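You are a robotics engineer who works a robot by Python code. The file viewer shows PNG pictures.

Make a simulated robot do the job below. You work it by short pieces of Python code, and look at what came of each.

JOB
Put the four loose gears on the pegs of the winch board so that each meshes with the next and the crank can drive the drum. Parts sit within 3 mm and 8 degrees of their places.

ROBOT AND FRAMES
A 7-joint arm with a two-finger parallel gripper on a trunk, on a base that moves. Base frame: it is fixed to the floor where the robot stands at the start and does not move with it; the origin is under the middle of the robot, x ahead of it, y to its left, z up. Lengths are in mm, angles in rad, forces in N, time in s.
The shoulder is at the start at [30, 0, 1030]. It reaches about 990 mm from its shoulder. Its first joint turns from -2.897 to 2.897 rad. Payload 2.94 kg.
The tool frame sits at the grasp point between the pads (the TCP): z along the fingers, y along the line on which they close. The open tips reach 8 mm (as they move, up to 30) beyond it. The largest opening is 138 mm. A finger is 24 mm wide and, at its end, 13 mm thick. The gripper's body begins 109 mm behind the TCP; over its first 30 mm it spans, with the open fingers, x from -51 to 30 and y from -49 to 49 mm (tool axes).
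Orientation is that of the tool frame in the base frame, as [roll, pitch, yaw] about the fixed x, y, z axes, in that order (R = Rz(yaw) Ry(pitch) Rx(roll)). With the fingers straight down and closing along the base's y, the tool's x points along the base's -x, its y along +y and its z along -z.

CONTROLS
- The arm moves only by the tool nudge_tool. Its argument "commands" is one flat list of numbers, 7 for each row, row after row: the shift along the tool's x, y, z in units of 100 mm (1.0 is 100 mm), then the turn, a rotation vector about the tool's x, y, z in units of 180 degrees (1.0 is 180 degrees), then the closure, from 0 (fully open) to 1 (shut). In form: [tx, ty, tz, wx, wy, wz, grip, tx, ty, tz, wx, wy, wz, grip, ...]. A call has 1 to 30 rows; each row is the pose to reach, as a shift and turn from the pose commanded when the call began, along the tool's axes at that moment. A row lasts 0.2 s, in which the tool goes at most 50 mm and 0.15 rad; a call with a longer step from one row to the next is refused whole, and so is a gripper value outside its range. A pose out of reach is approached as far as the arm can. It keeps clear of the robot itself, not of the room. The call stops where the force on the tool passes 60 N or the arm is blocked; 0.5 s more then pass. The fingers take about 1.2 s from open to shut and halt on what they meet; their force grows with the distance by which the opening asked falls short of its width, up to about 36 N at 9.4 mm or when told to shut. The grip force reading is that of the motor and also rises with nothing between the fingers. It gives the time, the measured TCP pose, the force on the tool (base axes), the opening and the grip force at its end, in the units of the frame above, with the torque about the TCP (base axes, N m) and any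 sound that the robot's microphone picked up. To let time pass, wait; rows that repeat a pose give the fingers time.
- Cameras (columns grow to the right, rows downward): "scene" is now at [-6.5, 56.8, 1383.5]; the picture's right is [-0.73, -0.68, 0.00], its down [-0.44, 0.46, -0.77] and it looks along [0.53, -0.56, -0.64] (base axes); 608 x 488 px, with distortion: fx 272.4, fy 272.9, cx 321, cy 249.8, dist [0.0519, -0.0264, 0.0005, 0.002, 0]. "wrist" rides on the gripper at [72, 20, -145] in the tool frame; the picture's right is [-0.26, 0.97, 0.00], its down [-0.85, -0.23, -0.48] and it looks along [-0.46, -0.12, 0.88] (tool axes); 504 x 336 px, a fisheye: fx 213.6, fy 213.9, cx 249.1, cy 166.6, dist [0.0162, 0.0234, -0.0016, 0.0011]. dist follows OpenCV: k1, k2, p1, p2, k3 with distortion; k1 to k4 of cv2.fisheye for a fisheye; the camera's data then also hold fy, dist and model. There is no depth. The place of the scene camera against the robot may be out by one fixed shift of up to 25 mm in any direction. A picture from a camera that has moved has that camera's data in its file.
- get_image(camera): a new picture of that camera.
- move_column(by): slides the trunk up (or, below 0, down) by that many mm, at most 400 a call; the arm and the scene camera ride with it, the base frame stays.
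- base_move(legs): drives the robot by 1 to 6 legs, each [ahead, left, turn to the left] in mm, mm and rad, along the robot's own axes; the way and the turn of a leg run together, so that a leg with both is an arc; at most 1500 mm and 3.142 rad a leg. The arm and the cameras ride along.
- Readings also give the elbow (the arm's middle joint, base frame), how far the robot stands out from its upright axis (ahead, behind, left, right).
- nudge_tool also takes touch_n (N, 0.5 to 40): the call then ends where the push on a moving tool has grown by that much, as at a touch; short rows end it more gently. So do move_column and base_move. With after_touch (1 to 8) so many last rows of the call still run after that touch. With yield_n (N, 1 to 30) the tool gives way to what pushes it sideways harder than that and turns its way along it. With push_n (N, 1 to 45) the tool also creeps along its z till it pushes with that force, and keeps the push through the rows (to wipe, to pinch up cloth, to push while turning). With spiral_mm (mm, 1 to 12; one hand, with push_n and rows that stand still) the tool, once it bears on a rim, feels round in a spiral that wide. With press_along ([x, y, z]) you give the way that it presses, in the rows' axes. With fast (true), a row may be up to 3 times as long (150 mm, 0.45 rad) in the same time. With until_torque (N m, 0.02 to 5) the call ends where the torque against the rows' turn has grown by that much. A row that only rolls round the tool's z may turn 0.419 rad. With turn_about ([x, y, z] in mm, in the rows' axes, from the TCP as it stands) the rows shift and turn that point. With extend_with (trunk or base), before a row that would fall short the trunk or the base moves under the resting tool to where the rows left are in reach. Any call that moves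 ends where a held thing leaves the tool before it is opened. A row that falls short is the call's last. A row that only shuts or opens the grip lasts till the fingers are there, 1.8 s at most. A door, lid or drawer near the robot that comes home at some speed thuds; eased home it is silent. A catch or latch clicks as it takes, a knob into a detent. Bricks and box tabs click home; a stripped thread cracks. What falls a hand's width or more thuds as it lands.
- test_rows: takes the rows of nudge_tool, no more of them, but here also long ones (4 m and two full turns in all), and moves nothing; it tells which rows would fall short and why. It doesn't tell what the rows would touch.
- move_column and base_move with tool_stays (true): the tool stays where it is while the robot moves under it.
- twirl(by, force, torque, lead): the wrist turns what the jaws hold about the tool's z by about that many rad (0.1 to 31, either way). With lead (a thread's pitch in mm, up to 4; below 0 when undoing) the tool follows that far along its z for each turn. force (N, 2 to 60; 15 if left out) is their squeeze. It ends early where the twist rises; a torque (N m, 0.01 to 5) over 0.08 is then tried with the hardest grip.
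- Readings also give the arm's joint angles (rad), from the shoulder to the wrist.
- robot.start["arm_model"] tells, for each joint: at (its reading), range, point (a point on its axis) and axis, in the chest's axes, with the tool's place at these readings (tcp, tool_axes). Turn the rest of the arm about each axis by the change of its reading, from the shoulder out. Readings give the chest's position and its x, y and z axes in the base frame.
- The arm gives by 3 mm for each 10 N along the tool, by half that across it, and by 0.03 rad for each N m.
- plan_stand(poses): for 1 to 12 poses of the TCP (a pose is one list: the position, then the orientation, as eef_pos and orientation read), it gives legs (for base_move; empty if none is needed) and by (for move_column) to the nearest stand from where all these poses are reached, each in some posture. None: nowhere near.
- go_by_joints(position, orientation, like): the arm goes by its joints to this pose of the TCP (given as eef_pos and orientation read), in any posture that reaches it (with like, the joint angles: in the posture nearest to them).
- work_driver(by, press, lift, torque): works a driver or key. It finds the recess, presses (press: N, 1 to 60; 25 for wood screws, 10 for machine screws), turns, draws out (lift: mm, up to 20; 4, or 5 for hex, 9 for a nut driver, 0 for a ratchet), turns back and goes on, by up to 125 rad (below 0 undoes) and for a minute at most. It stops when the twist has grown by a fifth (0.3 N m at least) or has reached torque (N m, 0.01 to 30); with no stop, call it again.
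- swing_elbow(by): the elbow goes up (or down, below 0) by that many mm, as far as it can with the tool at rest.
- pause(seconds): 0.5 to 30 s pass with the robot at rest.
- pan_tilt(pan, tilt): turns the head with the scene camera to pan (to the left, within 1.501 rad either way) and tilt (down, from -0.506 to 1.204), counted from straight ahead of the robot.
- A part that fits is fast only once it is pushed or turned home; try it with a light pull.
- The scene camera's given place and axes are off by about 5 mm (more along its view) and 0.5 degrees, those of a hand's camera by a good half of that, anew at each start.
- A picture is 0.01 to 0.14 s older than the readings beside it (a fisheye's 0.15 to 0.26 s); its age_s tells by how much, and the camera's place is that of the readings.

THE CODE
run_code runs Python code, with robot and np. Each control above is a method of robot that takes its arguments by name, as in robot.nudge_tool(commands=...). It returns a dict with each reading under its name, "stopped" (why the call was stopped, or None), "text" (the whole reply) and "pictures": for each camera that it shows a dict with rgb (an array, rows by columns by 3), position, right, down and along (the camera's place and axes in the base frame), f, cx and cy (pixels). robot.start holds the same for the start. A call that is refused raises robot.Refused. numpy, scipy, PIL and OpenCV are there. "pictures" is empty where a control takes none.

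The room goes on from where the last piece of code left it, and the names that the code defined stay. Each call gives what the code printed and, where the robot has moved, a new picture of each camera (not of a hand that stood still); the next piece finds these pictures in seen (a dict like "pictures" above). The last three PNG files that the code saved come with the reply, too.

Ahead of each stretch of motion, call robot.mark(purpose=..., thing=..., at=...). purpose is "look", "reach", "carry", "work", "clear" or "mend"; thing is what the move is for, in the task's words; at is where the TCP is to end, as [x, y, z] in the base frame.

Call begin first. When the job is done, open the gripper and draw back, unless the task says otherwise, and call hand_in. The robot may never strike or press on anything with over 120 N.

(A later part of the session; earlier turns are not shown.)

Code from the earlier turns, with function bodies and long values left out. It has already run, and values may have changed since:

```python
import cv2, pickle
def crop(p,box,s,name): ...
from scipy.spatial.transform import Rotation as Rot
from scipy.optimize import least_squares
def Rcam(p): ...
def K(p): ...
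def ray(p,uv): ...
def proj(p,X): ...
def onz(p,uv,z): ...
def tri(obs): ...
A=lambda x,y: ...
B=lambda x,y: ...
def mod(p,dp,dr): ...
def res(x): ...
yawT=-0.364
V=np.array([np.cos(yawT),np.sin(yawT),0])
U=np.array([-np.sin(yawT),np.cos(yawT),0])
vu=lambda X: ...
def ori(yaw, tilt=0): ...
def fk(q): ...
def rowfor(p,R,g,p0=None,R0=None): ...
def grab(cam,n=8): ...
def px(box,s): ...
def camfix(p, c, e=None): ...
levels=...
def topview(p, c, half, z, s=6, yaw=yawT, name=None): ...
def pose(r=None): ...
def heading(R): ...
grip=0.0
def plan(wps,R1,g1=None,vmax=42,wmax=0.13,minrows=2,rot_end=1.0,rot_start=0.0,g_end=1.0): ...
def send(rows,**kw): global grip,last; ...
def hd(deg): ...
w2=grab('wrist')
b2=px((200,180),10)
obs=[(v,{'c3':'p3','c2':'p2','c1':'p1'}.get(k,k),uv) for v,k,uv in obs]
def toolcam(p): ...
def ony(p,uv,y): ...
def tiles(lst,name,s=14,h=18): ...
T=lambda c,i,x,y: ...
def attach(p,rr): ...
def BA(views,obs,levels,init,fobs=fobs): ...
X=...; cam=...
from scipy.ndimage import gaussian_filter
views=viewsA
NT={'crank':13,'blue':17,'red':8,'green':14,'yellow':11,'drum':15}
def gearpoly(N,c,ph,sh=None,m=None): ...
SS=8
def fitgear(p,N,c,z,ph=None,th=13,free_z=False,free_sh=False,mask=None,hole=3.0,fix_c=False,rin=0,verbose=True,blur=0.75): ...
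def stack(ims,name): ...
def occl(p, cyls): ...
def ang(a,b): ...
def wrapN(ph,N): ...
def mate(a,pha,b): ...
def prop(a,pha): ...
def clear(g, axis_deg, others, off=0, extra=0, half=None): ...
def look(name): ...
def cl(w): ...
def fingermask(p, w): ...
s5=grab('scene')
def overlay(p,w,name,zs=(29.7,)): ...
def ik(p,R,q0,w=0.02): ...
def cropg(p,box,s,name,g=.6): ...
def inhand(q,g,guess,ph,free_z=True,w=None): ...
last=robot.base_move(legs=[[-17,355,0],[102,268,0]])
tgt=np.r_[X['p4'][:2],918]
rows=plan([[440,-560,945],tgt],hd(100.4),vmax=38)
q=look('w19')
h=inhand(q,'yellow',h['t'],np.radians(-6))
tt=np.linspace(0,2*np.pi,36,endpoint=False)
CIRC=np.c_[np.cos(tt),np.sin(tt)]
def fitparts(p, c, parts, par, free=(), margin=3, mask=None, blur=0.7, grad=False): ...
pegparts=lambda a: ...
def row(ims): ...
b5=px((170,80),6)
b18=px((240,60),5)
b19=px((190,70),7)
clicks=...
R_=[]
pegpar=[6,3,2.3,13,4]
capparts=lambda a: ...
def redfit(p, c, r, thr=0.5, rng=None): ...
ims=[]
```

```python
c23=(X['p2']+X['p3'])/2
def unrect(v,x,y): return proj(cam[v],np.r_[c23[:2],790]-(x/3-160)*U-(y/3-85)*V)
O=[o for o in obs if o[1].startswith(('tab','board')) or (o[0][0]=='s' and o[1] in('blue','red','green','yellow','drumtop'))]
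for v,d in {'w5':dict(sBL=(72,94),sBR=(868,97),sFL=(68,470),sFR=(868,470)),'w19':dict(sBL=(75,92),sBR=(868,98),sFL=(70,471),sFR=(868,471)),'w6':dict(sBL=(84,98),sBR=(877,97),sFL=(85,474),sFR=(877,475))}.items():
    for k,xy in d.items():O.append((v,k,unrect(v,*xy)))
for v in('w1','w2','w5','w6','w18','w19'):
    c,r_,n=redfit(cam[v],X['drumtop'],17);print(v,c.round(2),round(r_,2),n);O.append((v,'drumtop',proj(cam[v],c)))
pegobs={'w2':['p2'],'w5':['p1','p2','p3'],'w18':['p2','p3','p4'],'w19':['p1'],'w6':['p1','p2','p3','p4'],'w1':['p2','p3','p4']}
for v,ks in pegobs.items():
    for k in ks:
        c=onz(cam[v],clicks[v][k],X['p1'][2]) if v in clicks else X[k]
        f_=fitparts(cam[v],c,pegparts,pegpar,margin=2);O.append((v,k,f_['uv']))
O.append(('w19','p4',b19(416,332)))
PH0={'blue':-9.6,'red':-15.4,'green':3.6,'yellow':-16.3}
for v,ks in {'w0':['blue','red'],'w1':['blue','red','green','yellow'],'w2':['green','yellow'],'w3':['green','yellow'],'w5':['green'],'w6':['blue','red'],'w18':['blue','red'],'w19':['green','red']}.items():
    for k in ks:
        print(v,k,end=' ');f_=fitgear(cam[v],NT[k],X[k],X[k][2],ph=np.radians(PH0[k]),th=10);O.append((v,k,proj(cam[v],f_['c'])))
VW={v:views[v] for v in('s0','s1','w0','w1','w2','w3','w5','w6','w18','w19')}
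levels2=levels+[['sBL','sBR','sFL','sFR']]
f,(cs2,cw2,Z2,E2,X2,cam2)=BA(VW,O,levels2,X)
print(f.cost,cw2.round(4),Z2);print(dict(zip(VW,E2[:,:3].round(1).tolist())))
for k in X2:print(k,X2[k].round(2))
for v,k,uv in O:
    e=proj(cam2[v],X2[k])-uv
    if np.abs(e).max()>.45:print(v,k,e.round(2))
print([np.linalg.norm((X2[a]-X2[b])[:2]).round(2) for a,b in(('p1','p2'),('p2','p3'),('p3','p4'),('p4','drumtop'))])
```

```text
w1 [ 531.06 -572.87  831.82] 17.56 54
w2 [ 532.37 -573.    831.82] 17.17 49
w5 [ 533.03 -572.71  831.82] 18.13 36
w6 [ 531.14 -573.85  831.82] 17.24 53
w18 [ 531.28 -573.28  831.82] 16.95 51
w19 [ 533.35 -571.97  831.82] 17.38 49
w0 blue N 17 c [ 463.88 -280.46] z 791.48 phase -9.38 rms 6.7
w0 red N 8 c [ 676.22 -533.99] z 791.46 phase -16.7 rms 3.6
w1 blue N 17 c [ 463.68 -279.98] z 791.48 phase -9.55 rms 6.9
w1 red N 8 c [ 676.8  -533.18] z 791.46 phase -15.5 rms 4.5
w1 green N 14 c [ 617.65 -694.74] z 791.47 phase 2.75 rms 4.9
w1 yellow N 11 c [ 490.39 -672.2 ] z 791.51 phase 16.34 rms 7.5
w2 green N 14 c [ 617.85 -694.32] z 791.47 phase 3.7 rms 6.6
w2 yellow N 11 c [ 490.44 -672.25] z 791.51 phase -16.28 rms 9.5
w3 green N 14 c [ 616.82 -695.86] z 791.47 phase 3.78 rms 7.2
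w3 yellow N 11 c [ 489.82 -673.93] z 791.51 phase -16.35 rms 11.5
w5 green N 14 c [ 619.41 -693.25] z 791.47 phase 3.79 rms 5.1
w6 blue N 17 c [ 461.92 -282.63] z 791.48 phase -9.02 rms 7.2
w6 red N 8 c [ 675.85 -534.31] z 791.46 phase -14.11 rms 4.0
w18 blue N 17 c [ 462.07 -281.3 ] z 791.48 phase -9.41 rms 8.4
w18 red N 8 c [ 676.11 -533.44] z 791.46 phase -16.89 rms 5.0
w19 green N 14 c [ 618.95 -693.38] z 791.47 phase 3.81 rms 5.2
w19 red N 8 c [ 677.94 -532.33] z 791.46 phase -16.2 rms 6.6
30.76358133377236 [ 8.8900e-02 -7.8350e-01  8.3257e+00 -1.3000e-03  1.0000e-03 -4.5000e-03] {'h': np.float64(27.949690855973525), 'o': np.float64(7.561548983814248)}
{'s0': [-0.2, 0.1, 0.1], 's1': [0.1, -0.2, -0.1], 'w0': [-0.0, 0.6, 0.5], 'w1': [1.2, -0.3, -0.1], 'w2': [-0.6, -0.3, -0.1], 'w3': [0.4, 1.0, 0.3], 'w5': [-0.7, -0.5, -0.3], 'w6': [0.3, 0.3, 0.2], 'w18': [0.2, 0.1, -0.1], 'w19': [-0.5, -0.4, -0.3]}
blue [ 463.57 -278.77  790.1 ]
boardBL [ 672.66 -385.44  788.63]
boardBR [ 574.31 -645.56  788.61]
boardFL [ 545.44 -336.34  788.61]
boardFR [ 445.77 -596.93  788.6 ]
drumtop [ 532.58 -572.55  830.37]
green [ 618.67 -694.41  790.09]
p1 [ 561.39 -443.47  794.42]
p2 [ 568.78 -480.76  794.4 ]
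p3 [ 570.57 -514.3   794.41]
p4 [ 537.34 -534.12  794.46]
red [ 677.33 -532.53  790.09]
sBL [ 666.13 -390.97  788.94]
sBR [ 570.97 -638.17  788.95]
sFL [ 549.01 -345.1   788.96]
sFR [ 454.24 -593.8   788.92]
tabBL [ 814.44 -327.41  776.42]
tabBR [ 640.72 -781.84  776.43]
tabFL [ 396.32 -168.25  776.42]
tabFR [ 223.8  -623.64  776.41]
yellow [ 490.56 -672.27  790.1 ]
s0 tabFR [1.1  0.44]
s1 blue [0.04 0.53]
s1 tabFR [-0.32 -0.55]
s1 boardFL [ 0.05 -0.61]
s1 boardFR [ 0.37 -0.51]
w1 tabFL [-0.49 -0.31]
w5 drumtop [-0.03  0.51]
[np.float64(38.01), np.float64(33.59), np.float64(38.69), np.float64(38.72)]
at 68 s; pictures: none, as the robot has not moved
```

```python
cs,cw,X=cs2,cw2,X2;cam.update(cam2);tc=toolcam(w2)
ZT=X['p1'][2]+10
PC={'crank':np.array([596.5,-415.]),'blue':X['p1'][:2],'red':X['p2'][:2],'green':X['p3'][:2],'yellow':X['p4'][:2],'drum':X['drumtop'][:2]}
ims=[]
for v in('w5','w19','w18','w6'):
    mk=occl(cam[v],[(X['drumtop']*0+[592.9,-422.3,0],7,ZT,842),(PC['crank'],7,ZT,ZT+4)])
    print(v,end=' ');f_=fitgear(cam[v],13,np.r_[PC['crank'],ZT],ZT,th=10,mask=mk,rin=8,hole=.1);ims.append(f_['vis'])
for v in('w2','w3','w18','w6','w19'):
    mk=occl(cam[v],[(X['drumtop'],18.5,X['drumtop'][2]-4,X['drumtop'][2])])
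    print(v,end=' ');f_=fitgear(cam[v],15,X['drumtop'],ZT,th=10,mask=mk,rin=17,hole=.1,fix_c=True)
def drawgear(im,c0,half,s_,N,c,ph,col=(255,0,0)):
    P=gearpoly(N,c,ph)-c0[:2];xy=np.c_[(-P@U[:2]+half[0])*s_,(-P@V[:2]+half[1])*s_]
    cv2.polylines(im,[np.round(xy*16).astype(np.int32)],True,col,1,cv2.LINE_AA,4)
a=topview(cam['w19'],X['drumtop'],(32,32),ZT,9);a=(255*(a/255.)**.7).astype(np.uint8);drawgear(a,X['drumtop'],(32,32),9,15,X['drumtop'],np.radians(-5))
b=topview(cam['w19'],X['p4'],(16,16),X['p4'][2],18);cv2.circle(b,(288,288),6*18,(255,0,0),1,cv2.LINE_AA)
for z in(13,17):
    t_=onz(cam['w19'],proj(cam['w19'],X['p4']+[0,0,z]),X['p4'][2])-X['p4'];cv2.circle(b,(int(288-t_@U*18),int(288-t_@V*18)),3,(0,0,255),-1)
stack([row([a,b])],'a.png');stack([row(ims[:2]),row(ims[2:])],'b.png')
```

```text
w5 N 13 c [ 594.64 -414.93] z 804.42 phase 7.37 rms 22.3
w19 N 13 c [ 593.58 -415.58] z 804.42 phase 7.11 rms 28.5
w18 N 13 c [ 598.42 -411.39] z 804.42 phase -7.93 rms 11.7
w6 N 13 c [ 597.09 -412.22] z 804.42 phase -8.95 rms 13.3
w2 N 15 c [ 532.58 -572.55] z 804.42 phase -8.72 rms 23.8
w3 N 15 c [ 532.58 -572.55] z 804.42 phase -11.41 rms 30.7
w18 N 15 c [ 532.58 -572.55] z 804.42 phase -6.11 rms 22.1
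w6 N 15 c [ 532.58 -572.55] z 804.42 phase -6.45 rms 17.1
w19 N 15 c [ 532.58 -572.55] z 804.42 phase -4.91 rms 10.1
at 68 s; pictures: a.png, b.png
```

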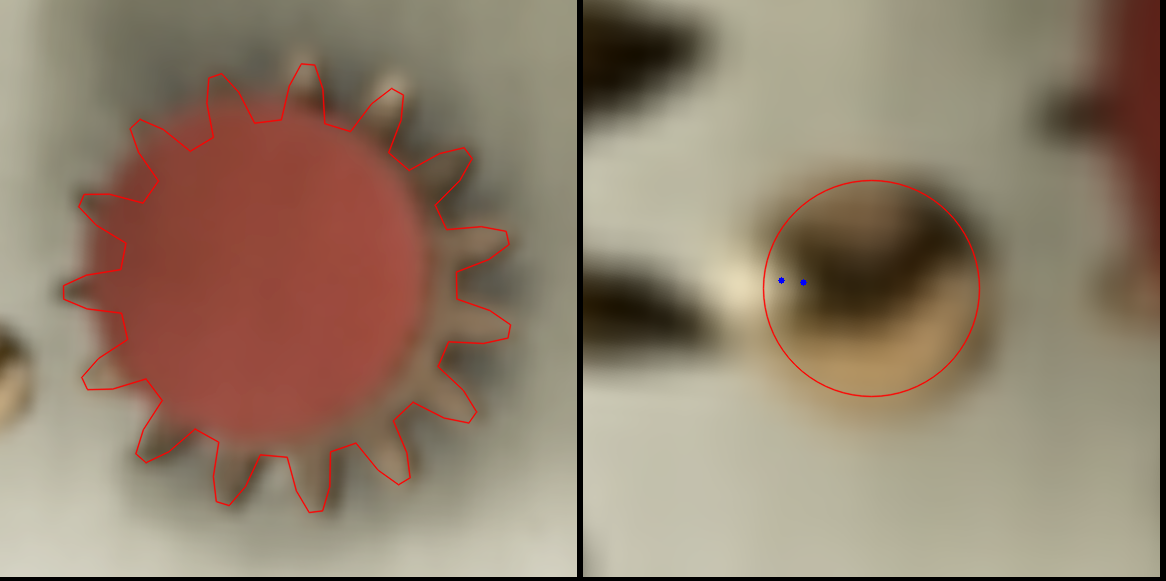

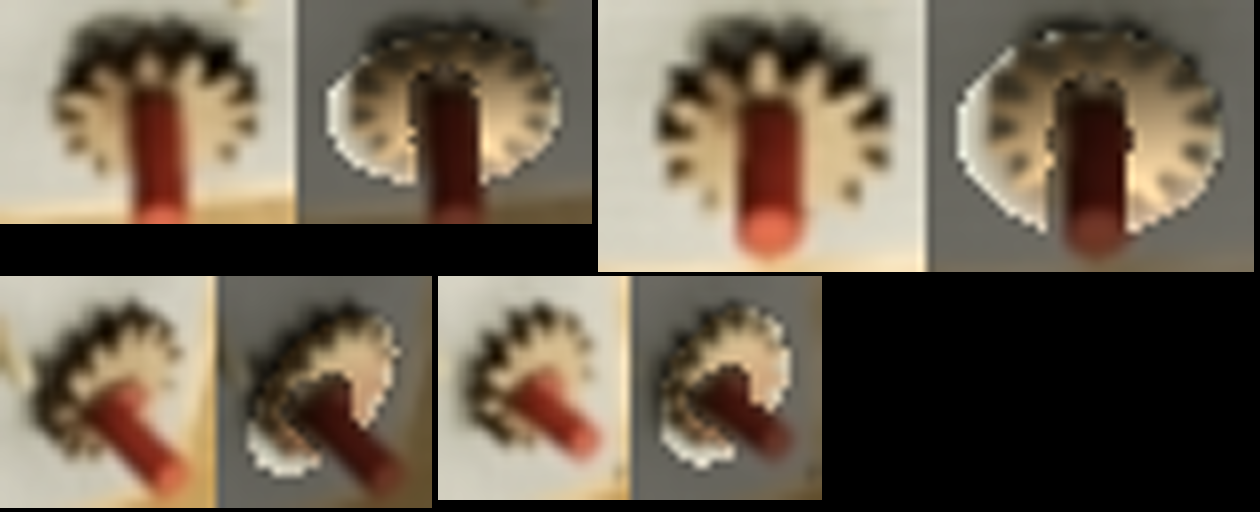

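```python
ims=[]
for v in('w5','w19','w18','w6'):
    ims.append(topview(cam[v],np.array([598,-412.5]),(30,30),ZT,6))
stack([row(ims)],'a.png')
for N in(12,13,14):
    ob=[];out=[]
    for v in('w5','w19','w18','w6','w0'):
        c0=np.array([598,-412.5,ZT]);mk=occl(cam[v],[([593.5,-421.5],7,ZT,842),(c0,7,ZT,ZT+4)])
        best=None
        for ph in np.arange(3)/3*2*np.pi/N:
            f_=fitgear(cam[v],N,c0,ZT,ph=ph,th=10,mask=mk,rin=8,hole=.1,verbose=False)
            W_=f_['vis'].shape[1]//2;a,b=f_['vis'][:,:W_].astype(float),f_['vis'][:,W_:].astype(float);m=np.abs(b-a*.5).sum(2)>12
            e=np.sqrt(((a-b)[m]**2).mean())
            if best is None or e<best[0]:best=(e,f_)
        out.append((v,round(best[0],1),best[1]['c'][:2].round(1).tolist(),round(np.degrees(best[1]['ph']),1)));ob.append((cam[v],proj(cam[v],best[1]['c'])))
    print(N,out);print(tri(ob))
```

```text
12 [('w5', np.float64(50.7), [595.0, -412.1], np.float64(1.4)), ('w19', np.float64(51.7), [595.4, -413.0], np.float64(-0.9)), ('w18', np.float64(52.7), [597.2, -411.1], np.float64(4.9)), ('w6', np.float64(59.1), [597.4, -413.4], np.float64(-3.7)), ('w0', np.float64(57.8), [596.9, -412.5], np.float64(11.0))]
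(array([ 595.502716  , -412.78269369,  805.42551987]), [array([-0.4,  0.3]), array([-0. ,  0.5]), array([-0.4,  0.2]), array([ 0.2, -0.5]), array([-0.3, -0.1])])
13 [('w5', np.float64(49.1), [596.4, -410.4], np.float64(-7.3)), ('w19', np.float64(49.1), [595.9, -411.1], np.float64(-7.1)), ('w18', np.float64(51.2), [598.7, -411.2], np.float64(-7.4)), ('w6', np.float64(57.6), [597.4, -411.9], np.float64(-8.3)), ('w0', np.float64(56.6), [597.7, -413.5], np.float64(-5.1))]
(array([ 595.22780382, -412.8085138 ,  806.97189972]), [array([0. , 0.1]), array([-0.1,  0.1]), array([-0.1, -0. ]), array([0.1, 0. ]), array([-0. , -0.1])])
14 [('w5', np.float64(50.8), [594.6, -412.5], np.float64(-4.3)), ('w19', np.float64(51.6), [597.4, -409.9], np.float64(10.1)), ('w18', np.float64(50.9), [599.9, -411.3], np.float64(6.4)), ('w6', np.float64(57.0), [598.9, -411.7], np.float64(6.8)), ('w0', np.float64(56.7), [598.8, -414.6], np.float64(7.0))]
(array([ 595.21756396, -413.47039662,  807.81946772]), [array([-0.5,  1.3]), array([ 0.3, -0.7]), array([-0.1, -0.1]), array([-0.2, -0.1]), array([-0. , -0.2])])
at 68 s; pictures: a.png
```

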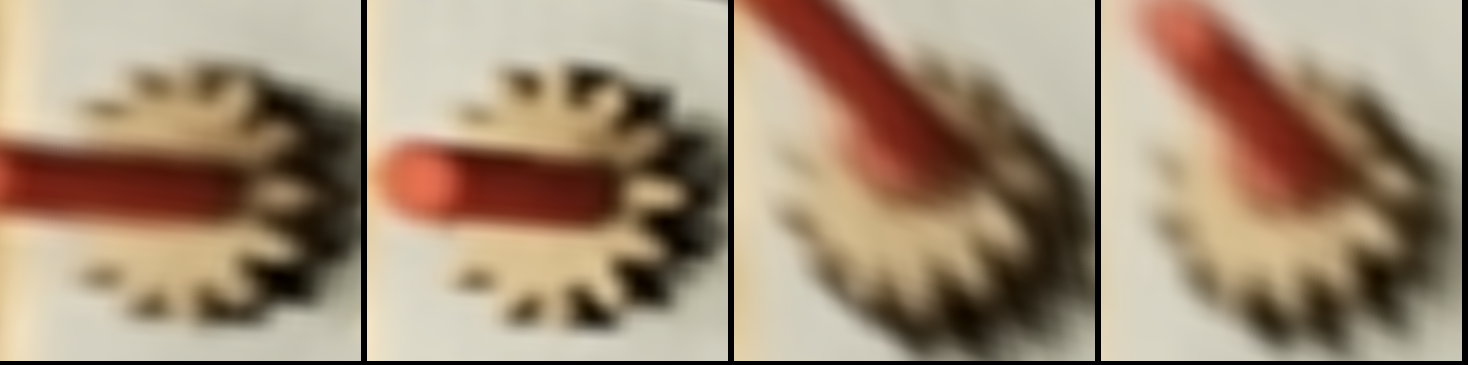

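```python
PC['crank']=np.array([595.23,-412.81]);ZT=806.8
PC['yellow']=X['p4'][:2]+0.4*(X['p4']-X['drumtop'])[:2]/38.7
print('from drum',prop('drum',np.radians(-5)));print('from crank',prop('crank',np.radians(-7.2)))
def toolpose(cv):
    Rm=Rcam(cv)@Rcam(tc).T;return cv['position']-Rm@tc['position'],Rot.from_matrix(Rm)
def held(h,ztop=20.8):
    d=ray(tc,h['uv']);return tc['position']+d*(ztop-tc['position'][2])/d[2]
P,R=toolpose(cam['w19']);g=held(h);print(P,g,P+R.apply(g),np.degrees(heading(R)-yawT),R.as_matrix()[:,2])
def delta_to(cv,g,peg,z,dphi=0):
    # tool-frame shift that brings the held gear's hole over the peg with the TCP at height z
    P,R=toolpose(cv);G_=P+R.apply(g+[0,0,10]);return R.inv().apply(np.r_[peg-G_[:2],z-P[2]])
def line(d,n,g1=None,rz=0,ease=True,lat=1.0):
    rows=[]
    for i in range(1,n+1):
        t=i/n;s_=.35*t+.65*(3*t*t-2*t**3) if ease else t;a=min(1,s_/lat)
        rows+=[d[0]*a/100,d[1]*a/100,d[2]*s_/100,0,0,rz*a/180,grip if g1 is None else grip+(g1-grip)*s_]
    return [float(x) for x in rows]
d=delta_to(cam['w19'],g,PC['yellow'],857);print(d)
send(line(d,5,rz=-.5,lat=.6))
q=look('w20');h=inhand(q,'yellow',h['t'],h['ph']);cropg(q,(190,70,320,230),7,'a.png',.8)
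```

```text
from drum {'crank': -3.2, 'blue': 7.8, 'red': 4.9, 'green': 9.1, 'yellow': -9.7, 'drum': -5.0}
from crank {'crank': -7.2, 'blue': -10.3, 'red': -1.6, 'green': 12.8, 'yellow': -14.4, 'drum': -1.5}
[ 537.3078728  -534.27200618  918.9828409 ] [ 0.83228302 -0.27417687 20.8       ] [ 537.426644   -535.18710764  898.1848518 ] 100.38188268195263 [ 2.20796013e-05 -2.25224233e-03 -9.99997463e-01]
[-1.58912432  0.33187784 61.97934195]
{'time': 68.9, 'eef_pos': [536.2, -533.1, 856.2], 'orientation': [3.14, 0.0, -1.747], 'ft_force': [-0.7, 0.0, -0.4], 'ft_torque': [-0.01, 0.0, 0.01], 'gripper_width': 38.3, 'finger_force': 14.4, 'stopped': None} heading 100.76
["joints allow a turn about the tool's z of: [5.585, -1.92]"]
in hand [ 2.000e-02 -4.900e-01  2.298e+01] tooth vs tool y -0.07 phase -5.67 px [247.53 149.39]
at 69 s; pictures: scene, wrist, a.png
```

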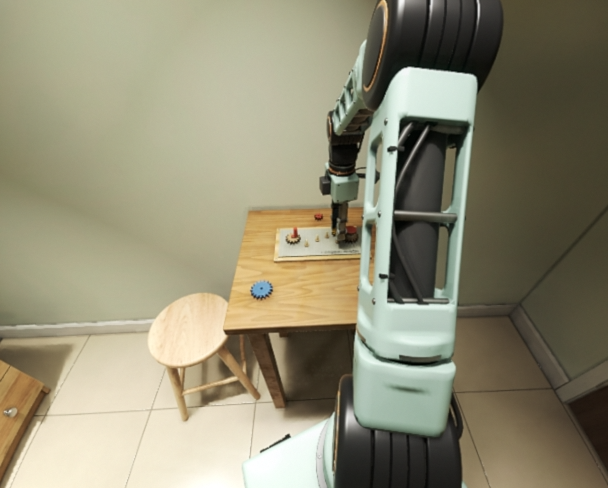

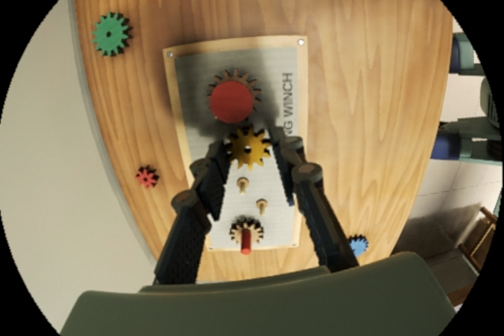

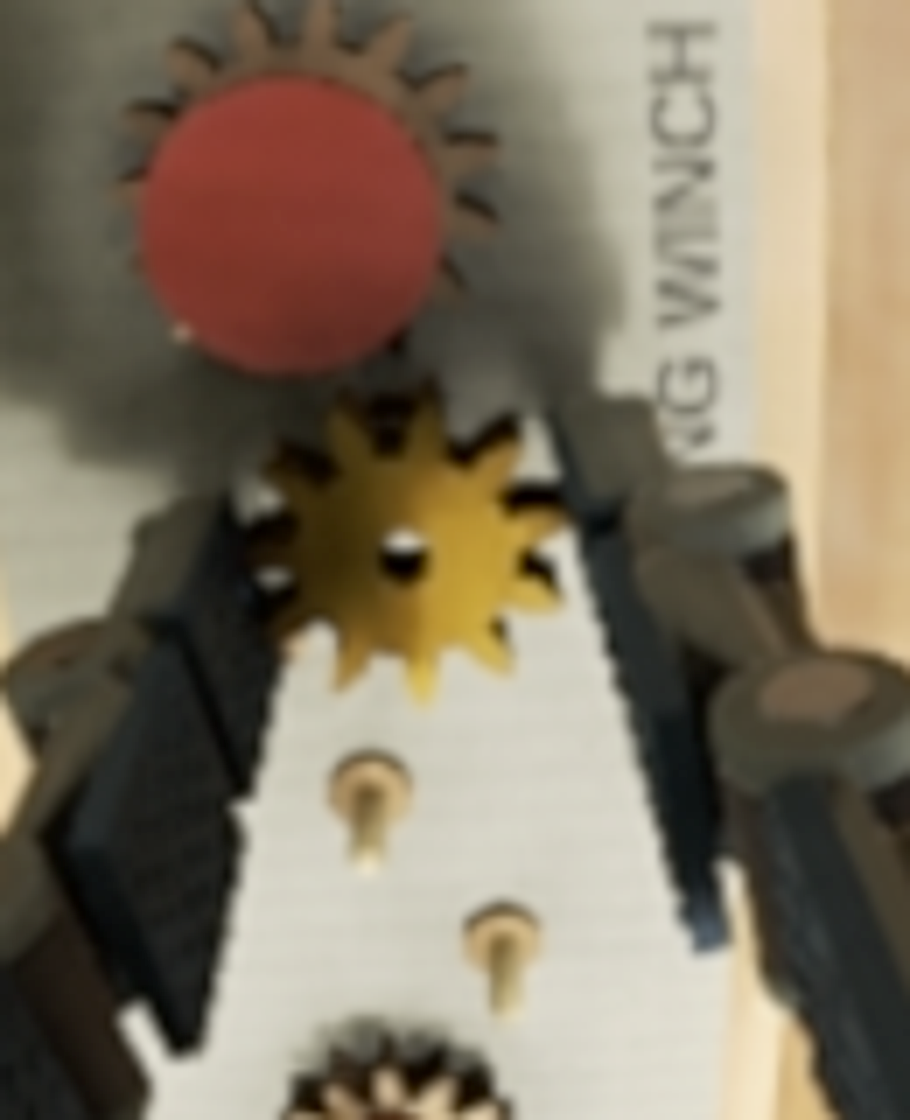

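```python
def blob(p,Xw,sign=1,h=4):
    u,v=proj(p,Xw);iu,iv=int(round(u)),int(round(v));img=p['rgbf'][iv-h:iv+h+1,iu-h:iu+h+1]
    b=np.median(img.reshape(-1,3),0);w_=np.maximum((img[...,2]/img[...,0]-b[2]/b[0]),0);w_=np.maximum(w_-.3*w_.max(),0)
    yy,xx=np.mgrid[-h:h+1,-h:h+1];return np.array([iu+(w_*xx).sum()/w_.sum(),iv+(w_*yy).sum()/w_.sum()])
X['crank']=np.r_[PC['crank'],807.]
def measure(v,pegs=(),gears=(),screws=(),drum=True,crank=True):
    p=cam[v];o=[];ims=[]
    for k in pegs:
        f_=fitparts(p,X[k],pegparts,[6.3,3,2.4,14,5],margin=2);o.append((v,k,f_['uv']));ims.append(f_['vis'])
    for k in gears:
        f_=fitgear(p,NT[k],X[k],X[k][2],ph=np.radians(PH0[k]),th=11,verbose=False);o.append((v,k,proj(p,f_['c'])));ims.append(f_['vis'])
    for k in screws:o.append((v,k,blob(p,X[k])))
    if drum:c,r_,n=redfit(p,X['drumtop'],17.3);o.append((v,'drumtop',proj(p,c)))
    if crank:
        mk=occl(p,[([592.5,-421.5],7,ZT,842),(X['crank'],7,ZT,ZT+4)])
        f_=fitgear(p,13,X['crank'],X['crank'][2],ph=np.radians(-7.2),th=11,mask=mk,rin=8,hole=.1);o.append((v,'crank',proj(p,f_['c'])));ims.append(f_['vis'])
    return o,ims
def locate(v,o,Xm=None):
    Xm=X if Xm is None else Xm;base=views[v];Pw=np.array([Xm[k] for _,k,_ in o]);uv=np.array([a[2] for a in o])
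    def rs(e): return np.r_[((proj(camfix(base,cw,e),Pw)-uv)/.25).ravel(),e/np.array([2,2,1.5,.002,.002,.002])]
    f=least_squares(rs,np.zeros(6),loss='soft_l1',x_scale=[1,1,1,.002,.002,.002]);cam[v]=camfix(base,cw,f.x)
    print('pose corr',f.x[:3].round(2),f.x[3:].round(4),{a[1]:(proj(cam[v],Xm[a[1]])-a[2]).round(1).tolist() for a in o});return cam[v]
o,ims=measure('w20',('p1','p2'),('green','red'),('sBR','sFR'));q=locate('w20',o);stack([row(ims[:3]),row(ims[3:])],'a.png')
g=held(h);print(toolpose(q)[0],delta_to(q,g,PC['yellow'],857))
O+=o
for v in('w5','w19','w18','w6'):O+=measure(v,drum=False)[0]
VW['w20']=views['w20']
f,(cs2,cw2,Z2,E2,X2,cam2)=BA(VW,O,levels2,X);print(f.cost,cw2.round(4))
for k in('p1','p2','p3','p4','drumtop','crank','green'):print(k,X2[k].round(2))
mk=occl(q,[(X['drumtop'],18.5,X['drumtop'][2]-4,X['drumtop'][2])])
fd=fitgear(q,15,X['drumtop'],ZT,ph=np.radians(-5),th=11,mask=mk,rin=17,hole=.1);fd=fitgear(q,15,X['drumtop'],ZT,ph=np.radians(-5),th=11,mask=mk,rin=17,hole=.1,fix_c=True)
a=topview(q,X['drumtop'],(32,32),ZT,9);a=(255*(a/255.)**.7).astype(np.uint8);drawgear(a,X['drumtop'],(32,32),9,15,X['drumtop'],fd['ph']);stack([a],'b.png')
```

```text
N 13 c [ 593.15 -417.05] z 807.0 phase -6.98 rms 20.4
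pose corr [0.19 0.27 3.89] [ 0.0001 -0.0003  0.0003] {'p1': [-0.3, -0.0], 'p2': [-0.2, 0.1], 'green': [0.2, 0.1], 'red': [0.3, 0.1], 'sBR': [-0.5, -0.5], 'sFR': [-0.0, -0.2], 'drumtop': [0.6, 0.1], 'crank': [0.0, 0.1]}
[ 536.40005334 -532.78384787  860.11988749] [-0.17278433 -0.9905558   3.11864882]
N 13 c [ 595.26 -413.05] z 807.0 phase -7.31 rms 13.4
N 13 c [ 595.07 -412.89] z 807.0 phase -7.01 rms 13.8
N 13 c [ 595.51 -412.64] z 807.0 phase -7.83 rms 9.7
N 13 c [ 595.1 -412.9] z 807.0 phase -8.07 rms 12.3
38.39028096922387 [ 1.8360e-01 -7.4130e-01  8.3841e+00 -1.1000e-03  4.0000e-04 -4.7000e-03]
p1 [ 561.2  -443.61  794.17]
p2 [ 568.55 -481.01  794.16]
p3 [ 570.46 -514.45  794.16]
p4 [ 537.3  -534.25  794.21]
drumtop [ 532.63 -572.72  830.07]
crank [ 595.19 -413.02  806.57]
green [ 618.66 -694.57  789.83]
N 15 c [ 532.76 -572.79] z 806.8 phase -4.52 rms 5.9
N 15 c [ 532.58 -572.55] z 806.8 phase -4.16 rms 6.0
at 69 s; pictures: a.png, b.png
```

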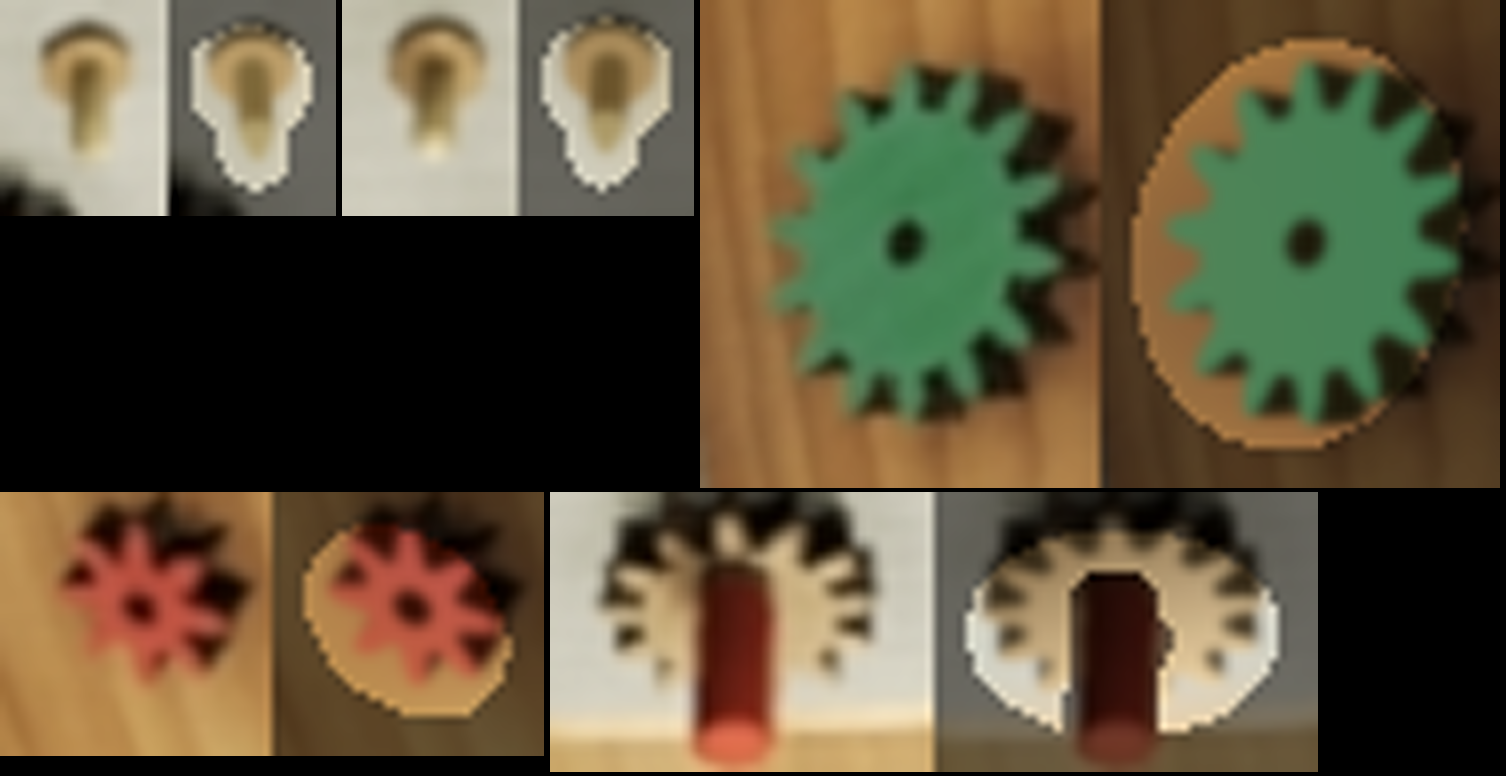

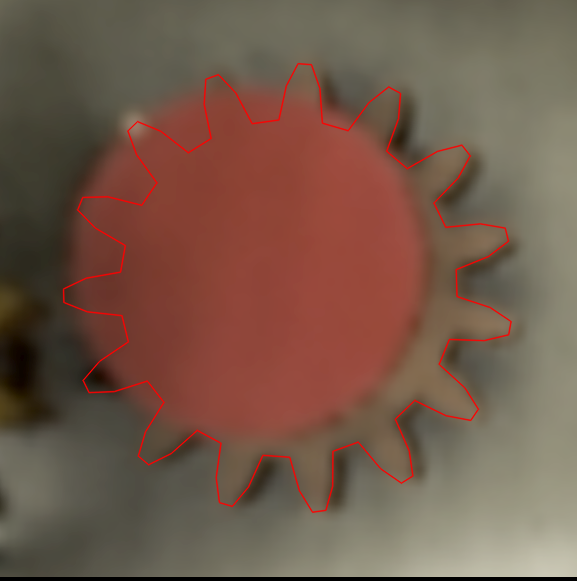

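```python
print('from drum',prop('drum',np.radians(-4.5)))
def hold(rows,n=2): return rows+rows[-7:]*n
send(hold(line([-.2,-1.0,1.5],2,rz=4.8)))
q=look('w21');h=inhand(q,'yellow',h['t'],np.radians(-10.5))
o,ims=measure('w21',('p1','p2'),('green','red'),('sBR','sFR'));q=locate('w21',o)
g=held(h);print(toolpose(q)[0],delta_to(q,g,PC['yellow'],855))
for v,k in(('w21','green'),('w20','green'),('w19','green'),('w5','green'),('w2','yellow'),('w3','yellow'),('w2','green')):
    print(v,k,end=' ');fitgear(cam[v],NT[k],X[k],X[k][2],ph=np.radians(PH0[k]),th=11,free_z=True)
```

```text
from drum {'crank': -3.8, 'blue': 8.2, 'red': 4.0, 'green': 9.6, 'yellow': -10.4, 'drum': -4.5}
{'time': 69.7, 'eef_pos': [536.3, -532.0, 854.5], 'orientation': [3.141, -0.003, -1.823], 'ft_force': [-0.2, -0.3, -0.1], 'ft_torque': [0.0, 0.04, 0.01], 'gripper_width': 38.3, 'finger_force': 14.6, 'stopped': None} heading 96.41
['mean force: [0.18, 0.32, -0.09]', "joints allow a turn about the tool's z of: [5.411, -2.094]"]
in hand [ 1.000e-02 -5.200e-01  2.274e+01] tooth vs tool y -0.1 phase -10.06 px [247.49 149.53]
N 13 c [ 593.27 -413.59] z 807.0 phase -6.88 rms 16.5
pose corr [ 0.89 -0.55  0.86] [ 0.0015 -0.0005 -0.0014] {'p1': [-0.2, 0.1], 'p2': [-0.2, 0.2], 'green': [0.2, 0.1], 'red': [0.3, 0.1], 'sBR': [-0.5, -0.4], 'sFR': [-0.0, 0.0], 'drumtop': [0.3, -0.2], 'crank': [-0.1, 0.0]}
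[ 537.33463907 -532.36396018  855.47976653] [ 0.44322129 -0.15590644  0.48030318]
w21 green N 14 c [ 618.17 -694.16] z 791.21 phase 4.11 rms 6.4
w20 green N 14 c [ 617.96 -693.9 ] z 791.55 phase 4.01 rms 6.0
w19 green N 14 c [ 618.76 -694.54] z 790.07 phase 4.0 rms 5.3
w5 green N 14 c [ 619.1 -694.3] z 789.7 phase 3.87 rms 5.1
w2 yellow N 11 c [ 490.48 -672.42] z 790.79 phase -16.23 rms 9.3
w3 yellow N 11 c [ 490.29 -672.6 ] z 790.96 phase -16.27 rms 11.6
w2 green N 14 c [ 618.07 -694.54] z 790.68 phase 3.71 rms 6.7
at 70 s; pictures: scene, wrist
```

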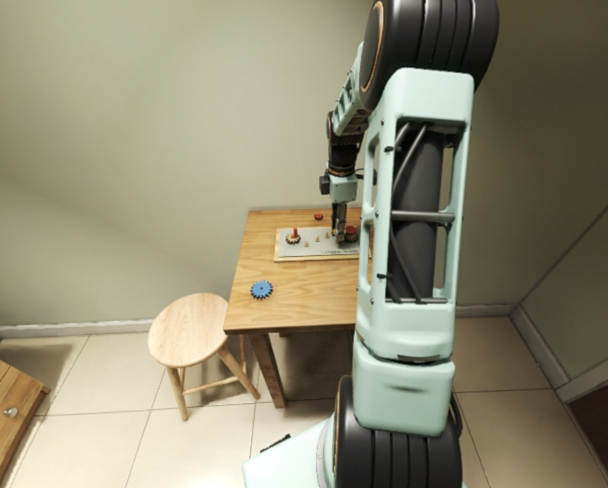

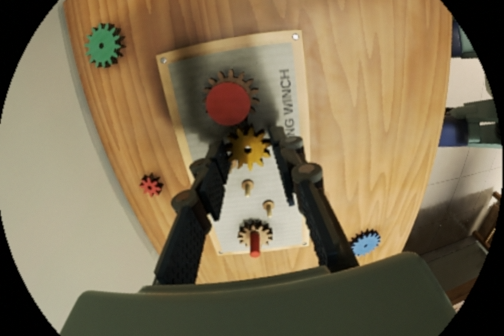

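```python
def descend(dx,dy,depth,step=2.5,touch=4,rz=0):
    rows=[];n=int(np.ceil(depth/step))
    for k in range(1,n+1):rows+=[dx/100,dy/100,min(depth,k*step)/100,0,0,rz/180,grip]
    return send([float(x) for x in rows],touch_n=touch)
descend(.5,-.15,33)
q=look('w22');h2=inhand(q,'yellow',h['t'],h['ph']);cropg(q,(190,70,320,230),7,'a.png',.7);print(q['fk'])
```

```text
{'time': 72.8, 'eef_pos': [536.9, -533.2, 827.7], 'orientation': [3.141, -0.003, -1.823], 'ft_force': [-0.4, 0.4, 0.4], 'ft_torque': [-0.02, -0.03, -0.02], 'gripper_width': 38.3, 'finger_force': 13.9, 'stopped': "stopped in row 13: the force on the tool changed by as much as was asked; the commanded pose now lies on the row's line, as far along as the tool got"} heading 96.41
["joints allow a turn about the tool's z of: [5.411, -2.094]", "stopped in row 13: the force on the tool changed by as much as was asked; the commanded pose now lies on the row's line, as far along as the tool got"]
in hand [-1.61 -1.27 26.06] tooth vs tool y 1.36 phase -8.6 px [247.15 149.83]
[ 538.07584199 -533.98677259  828.85121657]
at 73 s; pictures: scene, wrist, a.png
```

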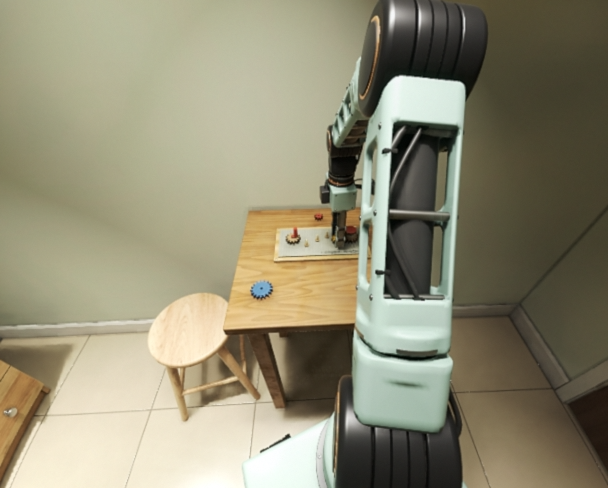

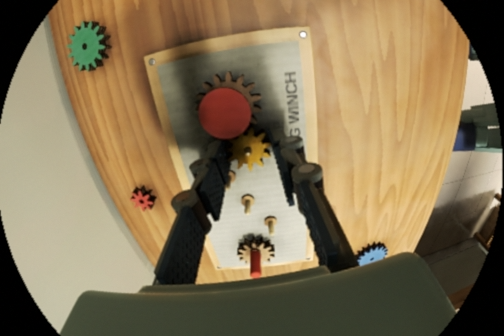

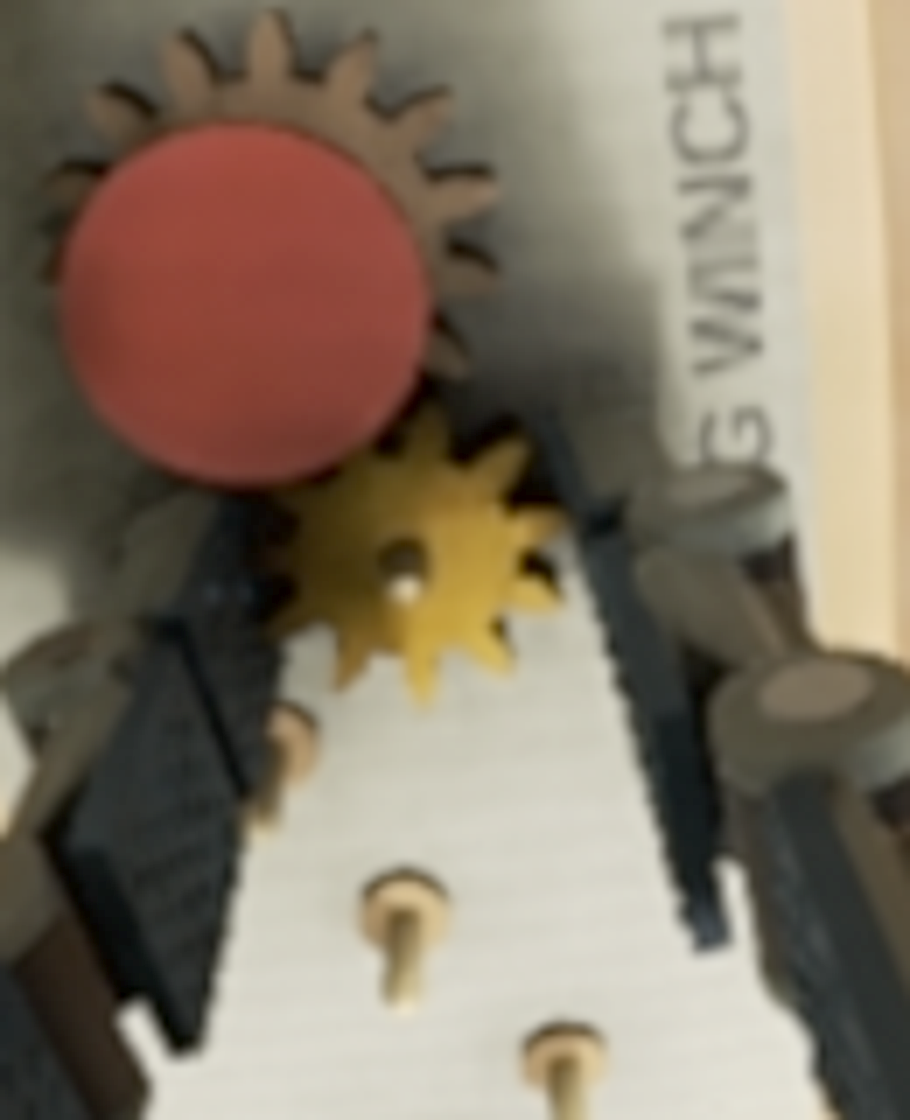

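```python
cropg(cam['w8'],(130,0,430,220),4,'a.png',.7);cropg(cam['w10'],(250,20,504,260),4,'b.png',.7)
sn=grab('scene');crop(s5,(340,60,440,230),6,'c.png')
```

```text
at 73 s; pictures: a.png, b.png, c.png
```

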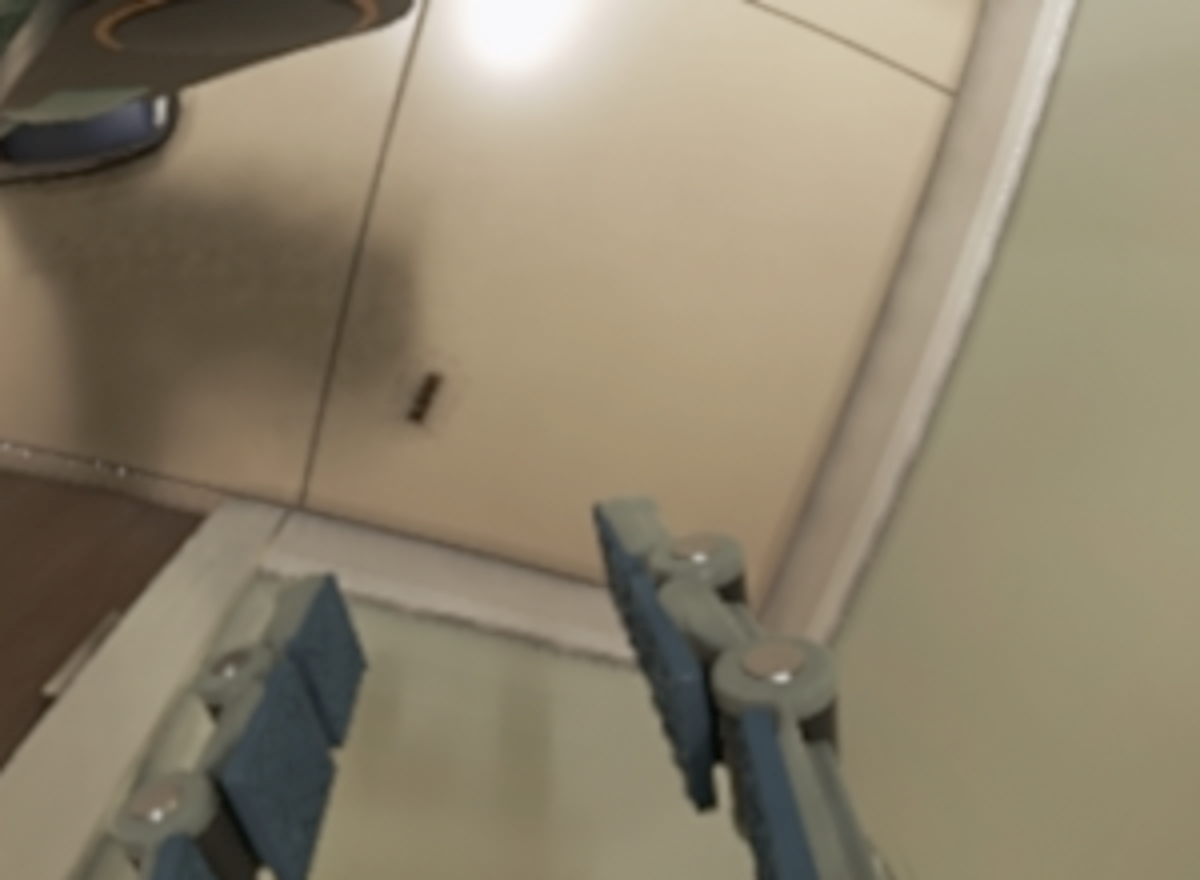

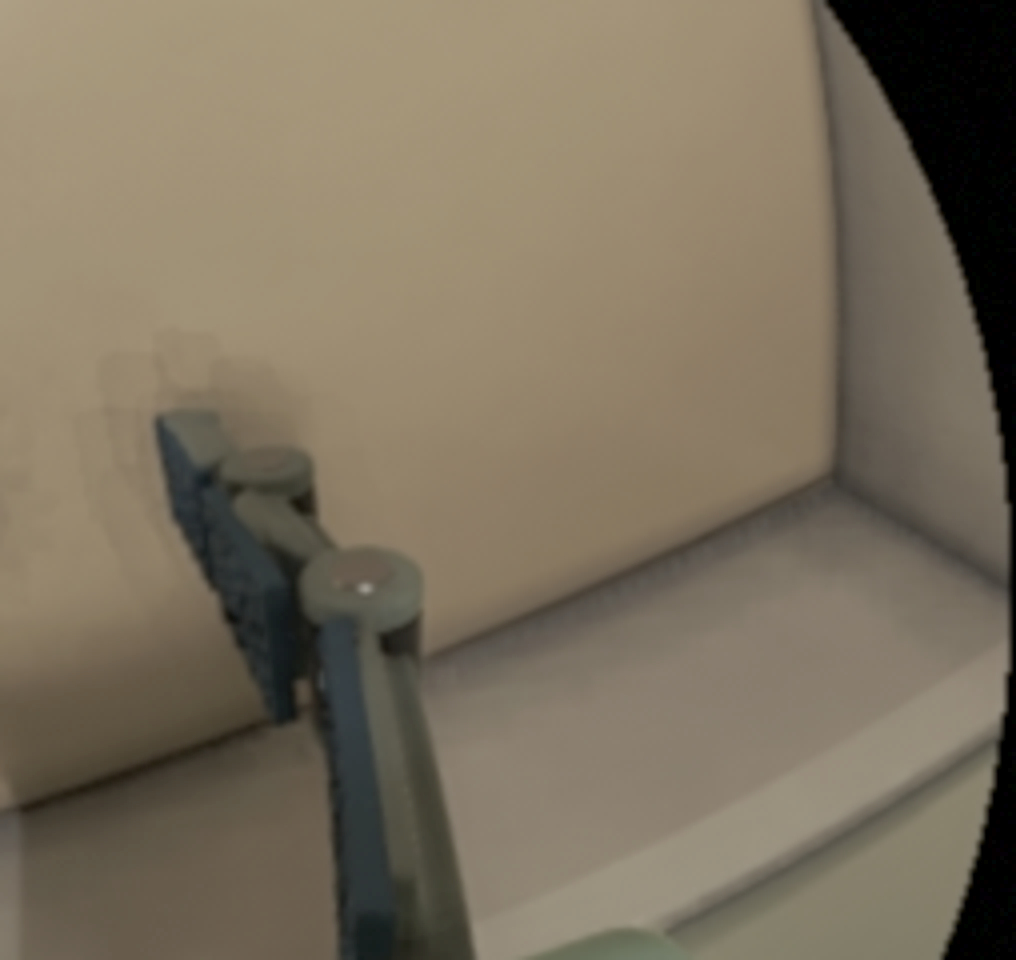

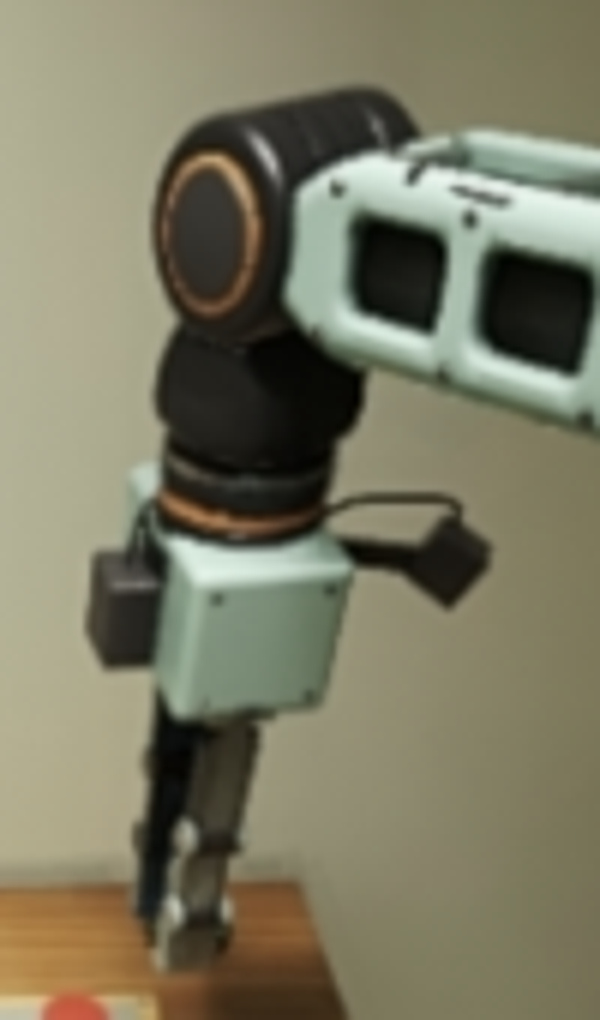

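```python
a8=px((130,0),4);b10=px((250,20),4)
print([vu(onz(cam['w8'],a8(*xy),0)) for xy in((952,95),(858,375),(790,545))],vu(onz(cam['w10'],b10(835,478),0)))
def onplane(p,uv,n,dv):
    d=ray(p,uv);return p['position']+d*(dv-p['position']@n)/(d@n)
u0=onz(cam['w10'],b10(600,585),0)@U;tp=onplane(cam['w10'],b10(700,830),U,u0);print(u0,tp[2],vu(onz(cam['w10'],b10(800,860),tp[2])))
print([vu(onz(cam['w8'],a8(*xy),tp[2])) for xy in((1040,100),(940,400))])
```

```text
[array([ 869., -867.,    0.]), array([  872., -1095.,     0.]), array([  873., -1240.,     0.])] [  872. -1315.     0.]
-1312.6774259153462 89.51245420498782 [  778. -1351.    90.]
[array([ 887., -871.,   90.]), array([  894., -1088.,    90.])]
at 73 s; pictures: none, as the robot has not moved
```

```python
p,R=pose()
robot.mark(purpose="clear",thing="yellow gear",at=[float(p[0]),float(p[1]),872.])
send([0,0,0,0,0,0,cl(46)]+[0,0,-.06,0,0,0,cl(46)]+[0,0,-.22,0,0,0,cl(46)]+[0,0,-.44,0,0,0,cl(48)])
q=look('w23');cropg(q,(190,70,320,230),7,'a.png',.7)
tgt=np.r_[X['green'][:2],850]
rows=plan([[570,-600,885],[610,-680,872],tgt],hd(81),cl(60),vmax=36)
print(len(rows)//7,robot.test_rows(commands=rows)['text'])
robot.mark(purpose="reach",thing="green gear",at=[float(tgt[0]),float(tgt[1]),809.])
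send(hold(rows,1));print(last['joint angles'])
q=look('w24');f_=fitgear(q,14,X['green'],790.1,ph=np.radians(3.9),th=11,mask=fingermask(q,60));P,R=q['tcp'];print(R.inv().apply(f_['c']-P));cropg(q,(170,80,330,200),7,'b.png',.7)
```

```text
{'time': 74.7, 'eef_pos': [537.2, -532.8, 871.4], 'orientation': [3.141, -0.002, -1.829], 'ft_force': [0.4, 1.1, 0.7], 'ft_torque': [-0.03, 0.01, -0.01], 'gripper_width': 47.9, 'finger_force': 0.3, 'stopped': None} heading 96.06
["joints allow a turn about the tool's z of: [5.411, -2.094]"]
8 every row is in reach
{'time': 77.1, 'eef_pos': [619.5, -694.6, 850.7], 'orientation': [-3.139, 0.006, -2.093], 'ft_force': [0.1, -0.1, 0.6], 'ft_torque': [0.03, 0.04, -0.04], 'gripper_width': 59.4, 'finger_force': 0.0, 'stopped': None} heading 80.94
["joints allow a turn about the tool's z of: [4.887, -1.571]"]
[0.595, 1.049, 0.115, 0.782, -0.098, 1.311, -1.574]
N 14 c [ 619.53 -695.14] z 790.1 phase 3.86 rms 8.2
[ 0.8173743  -0.1440833  60.59676373]
at 77 s; pictures: scene, wrist, a.png, b.png
```

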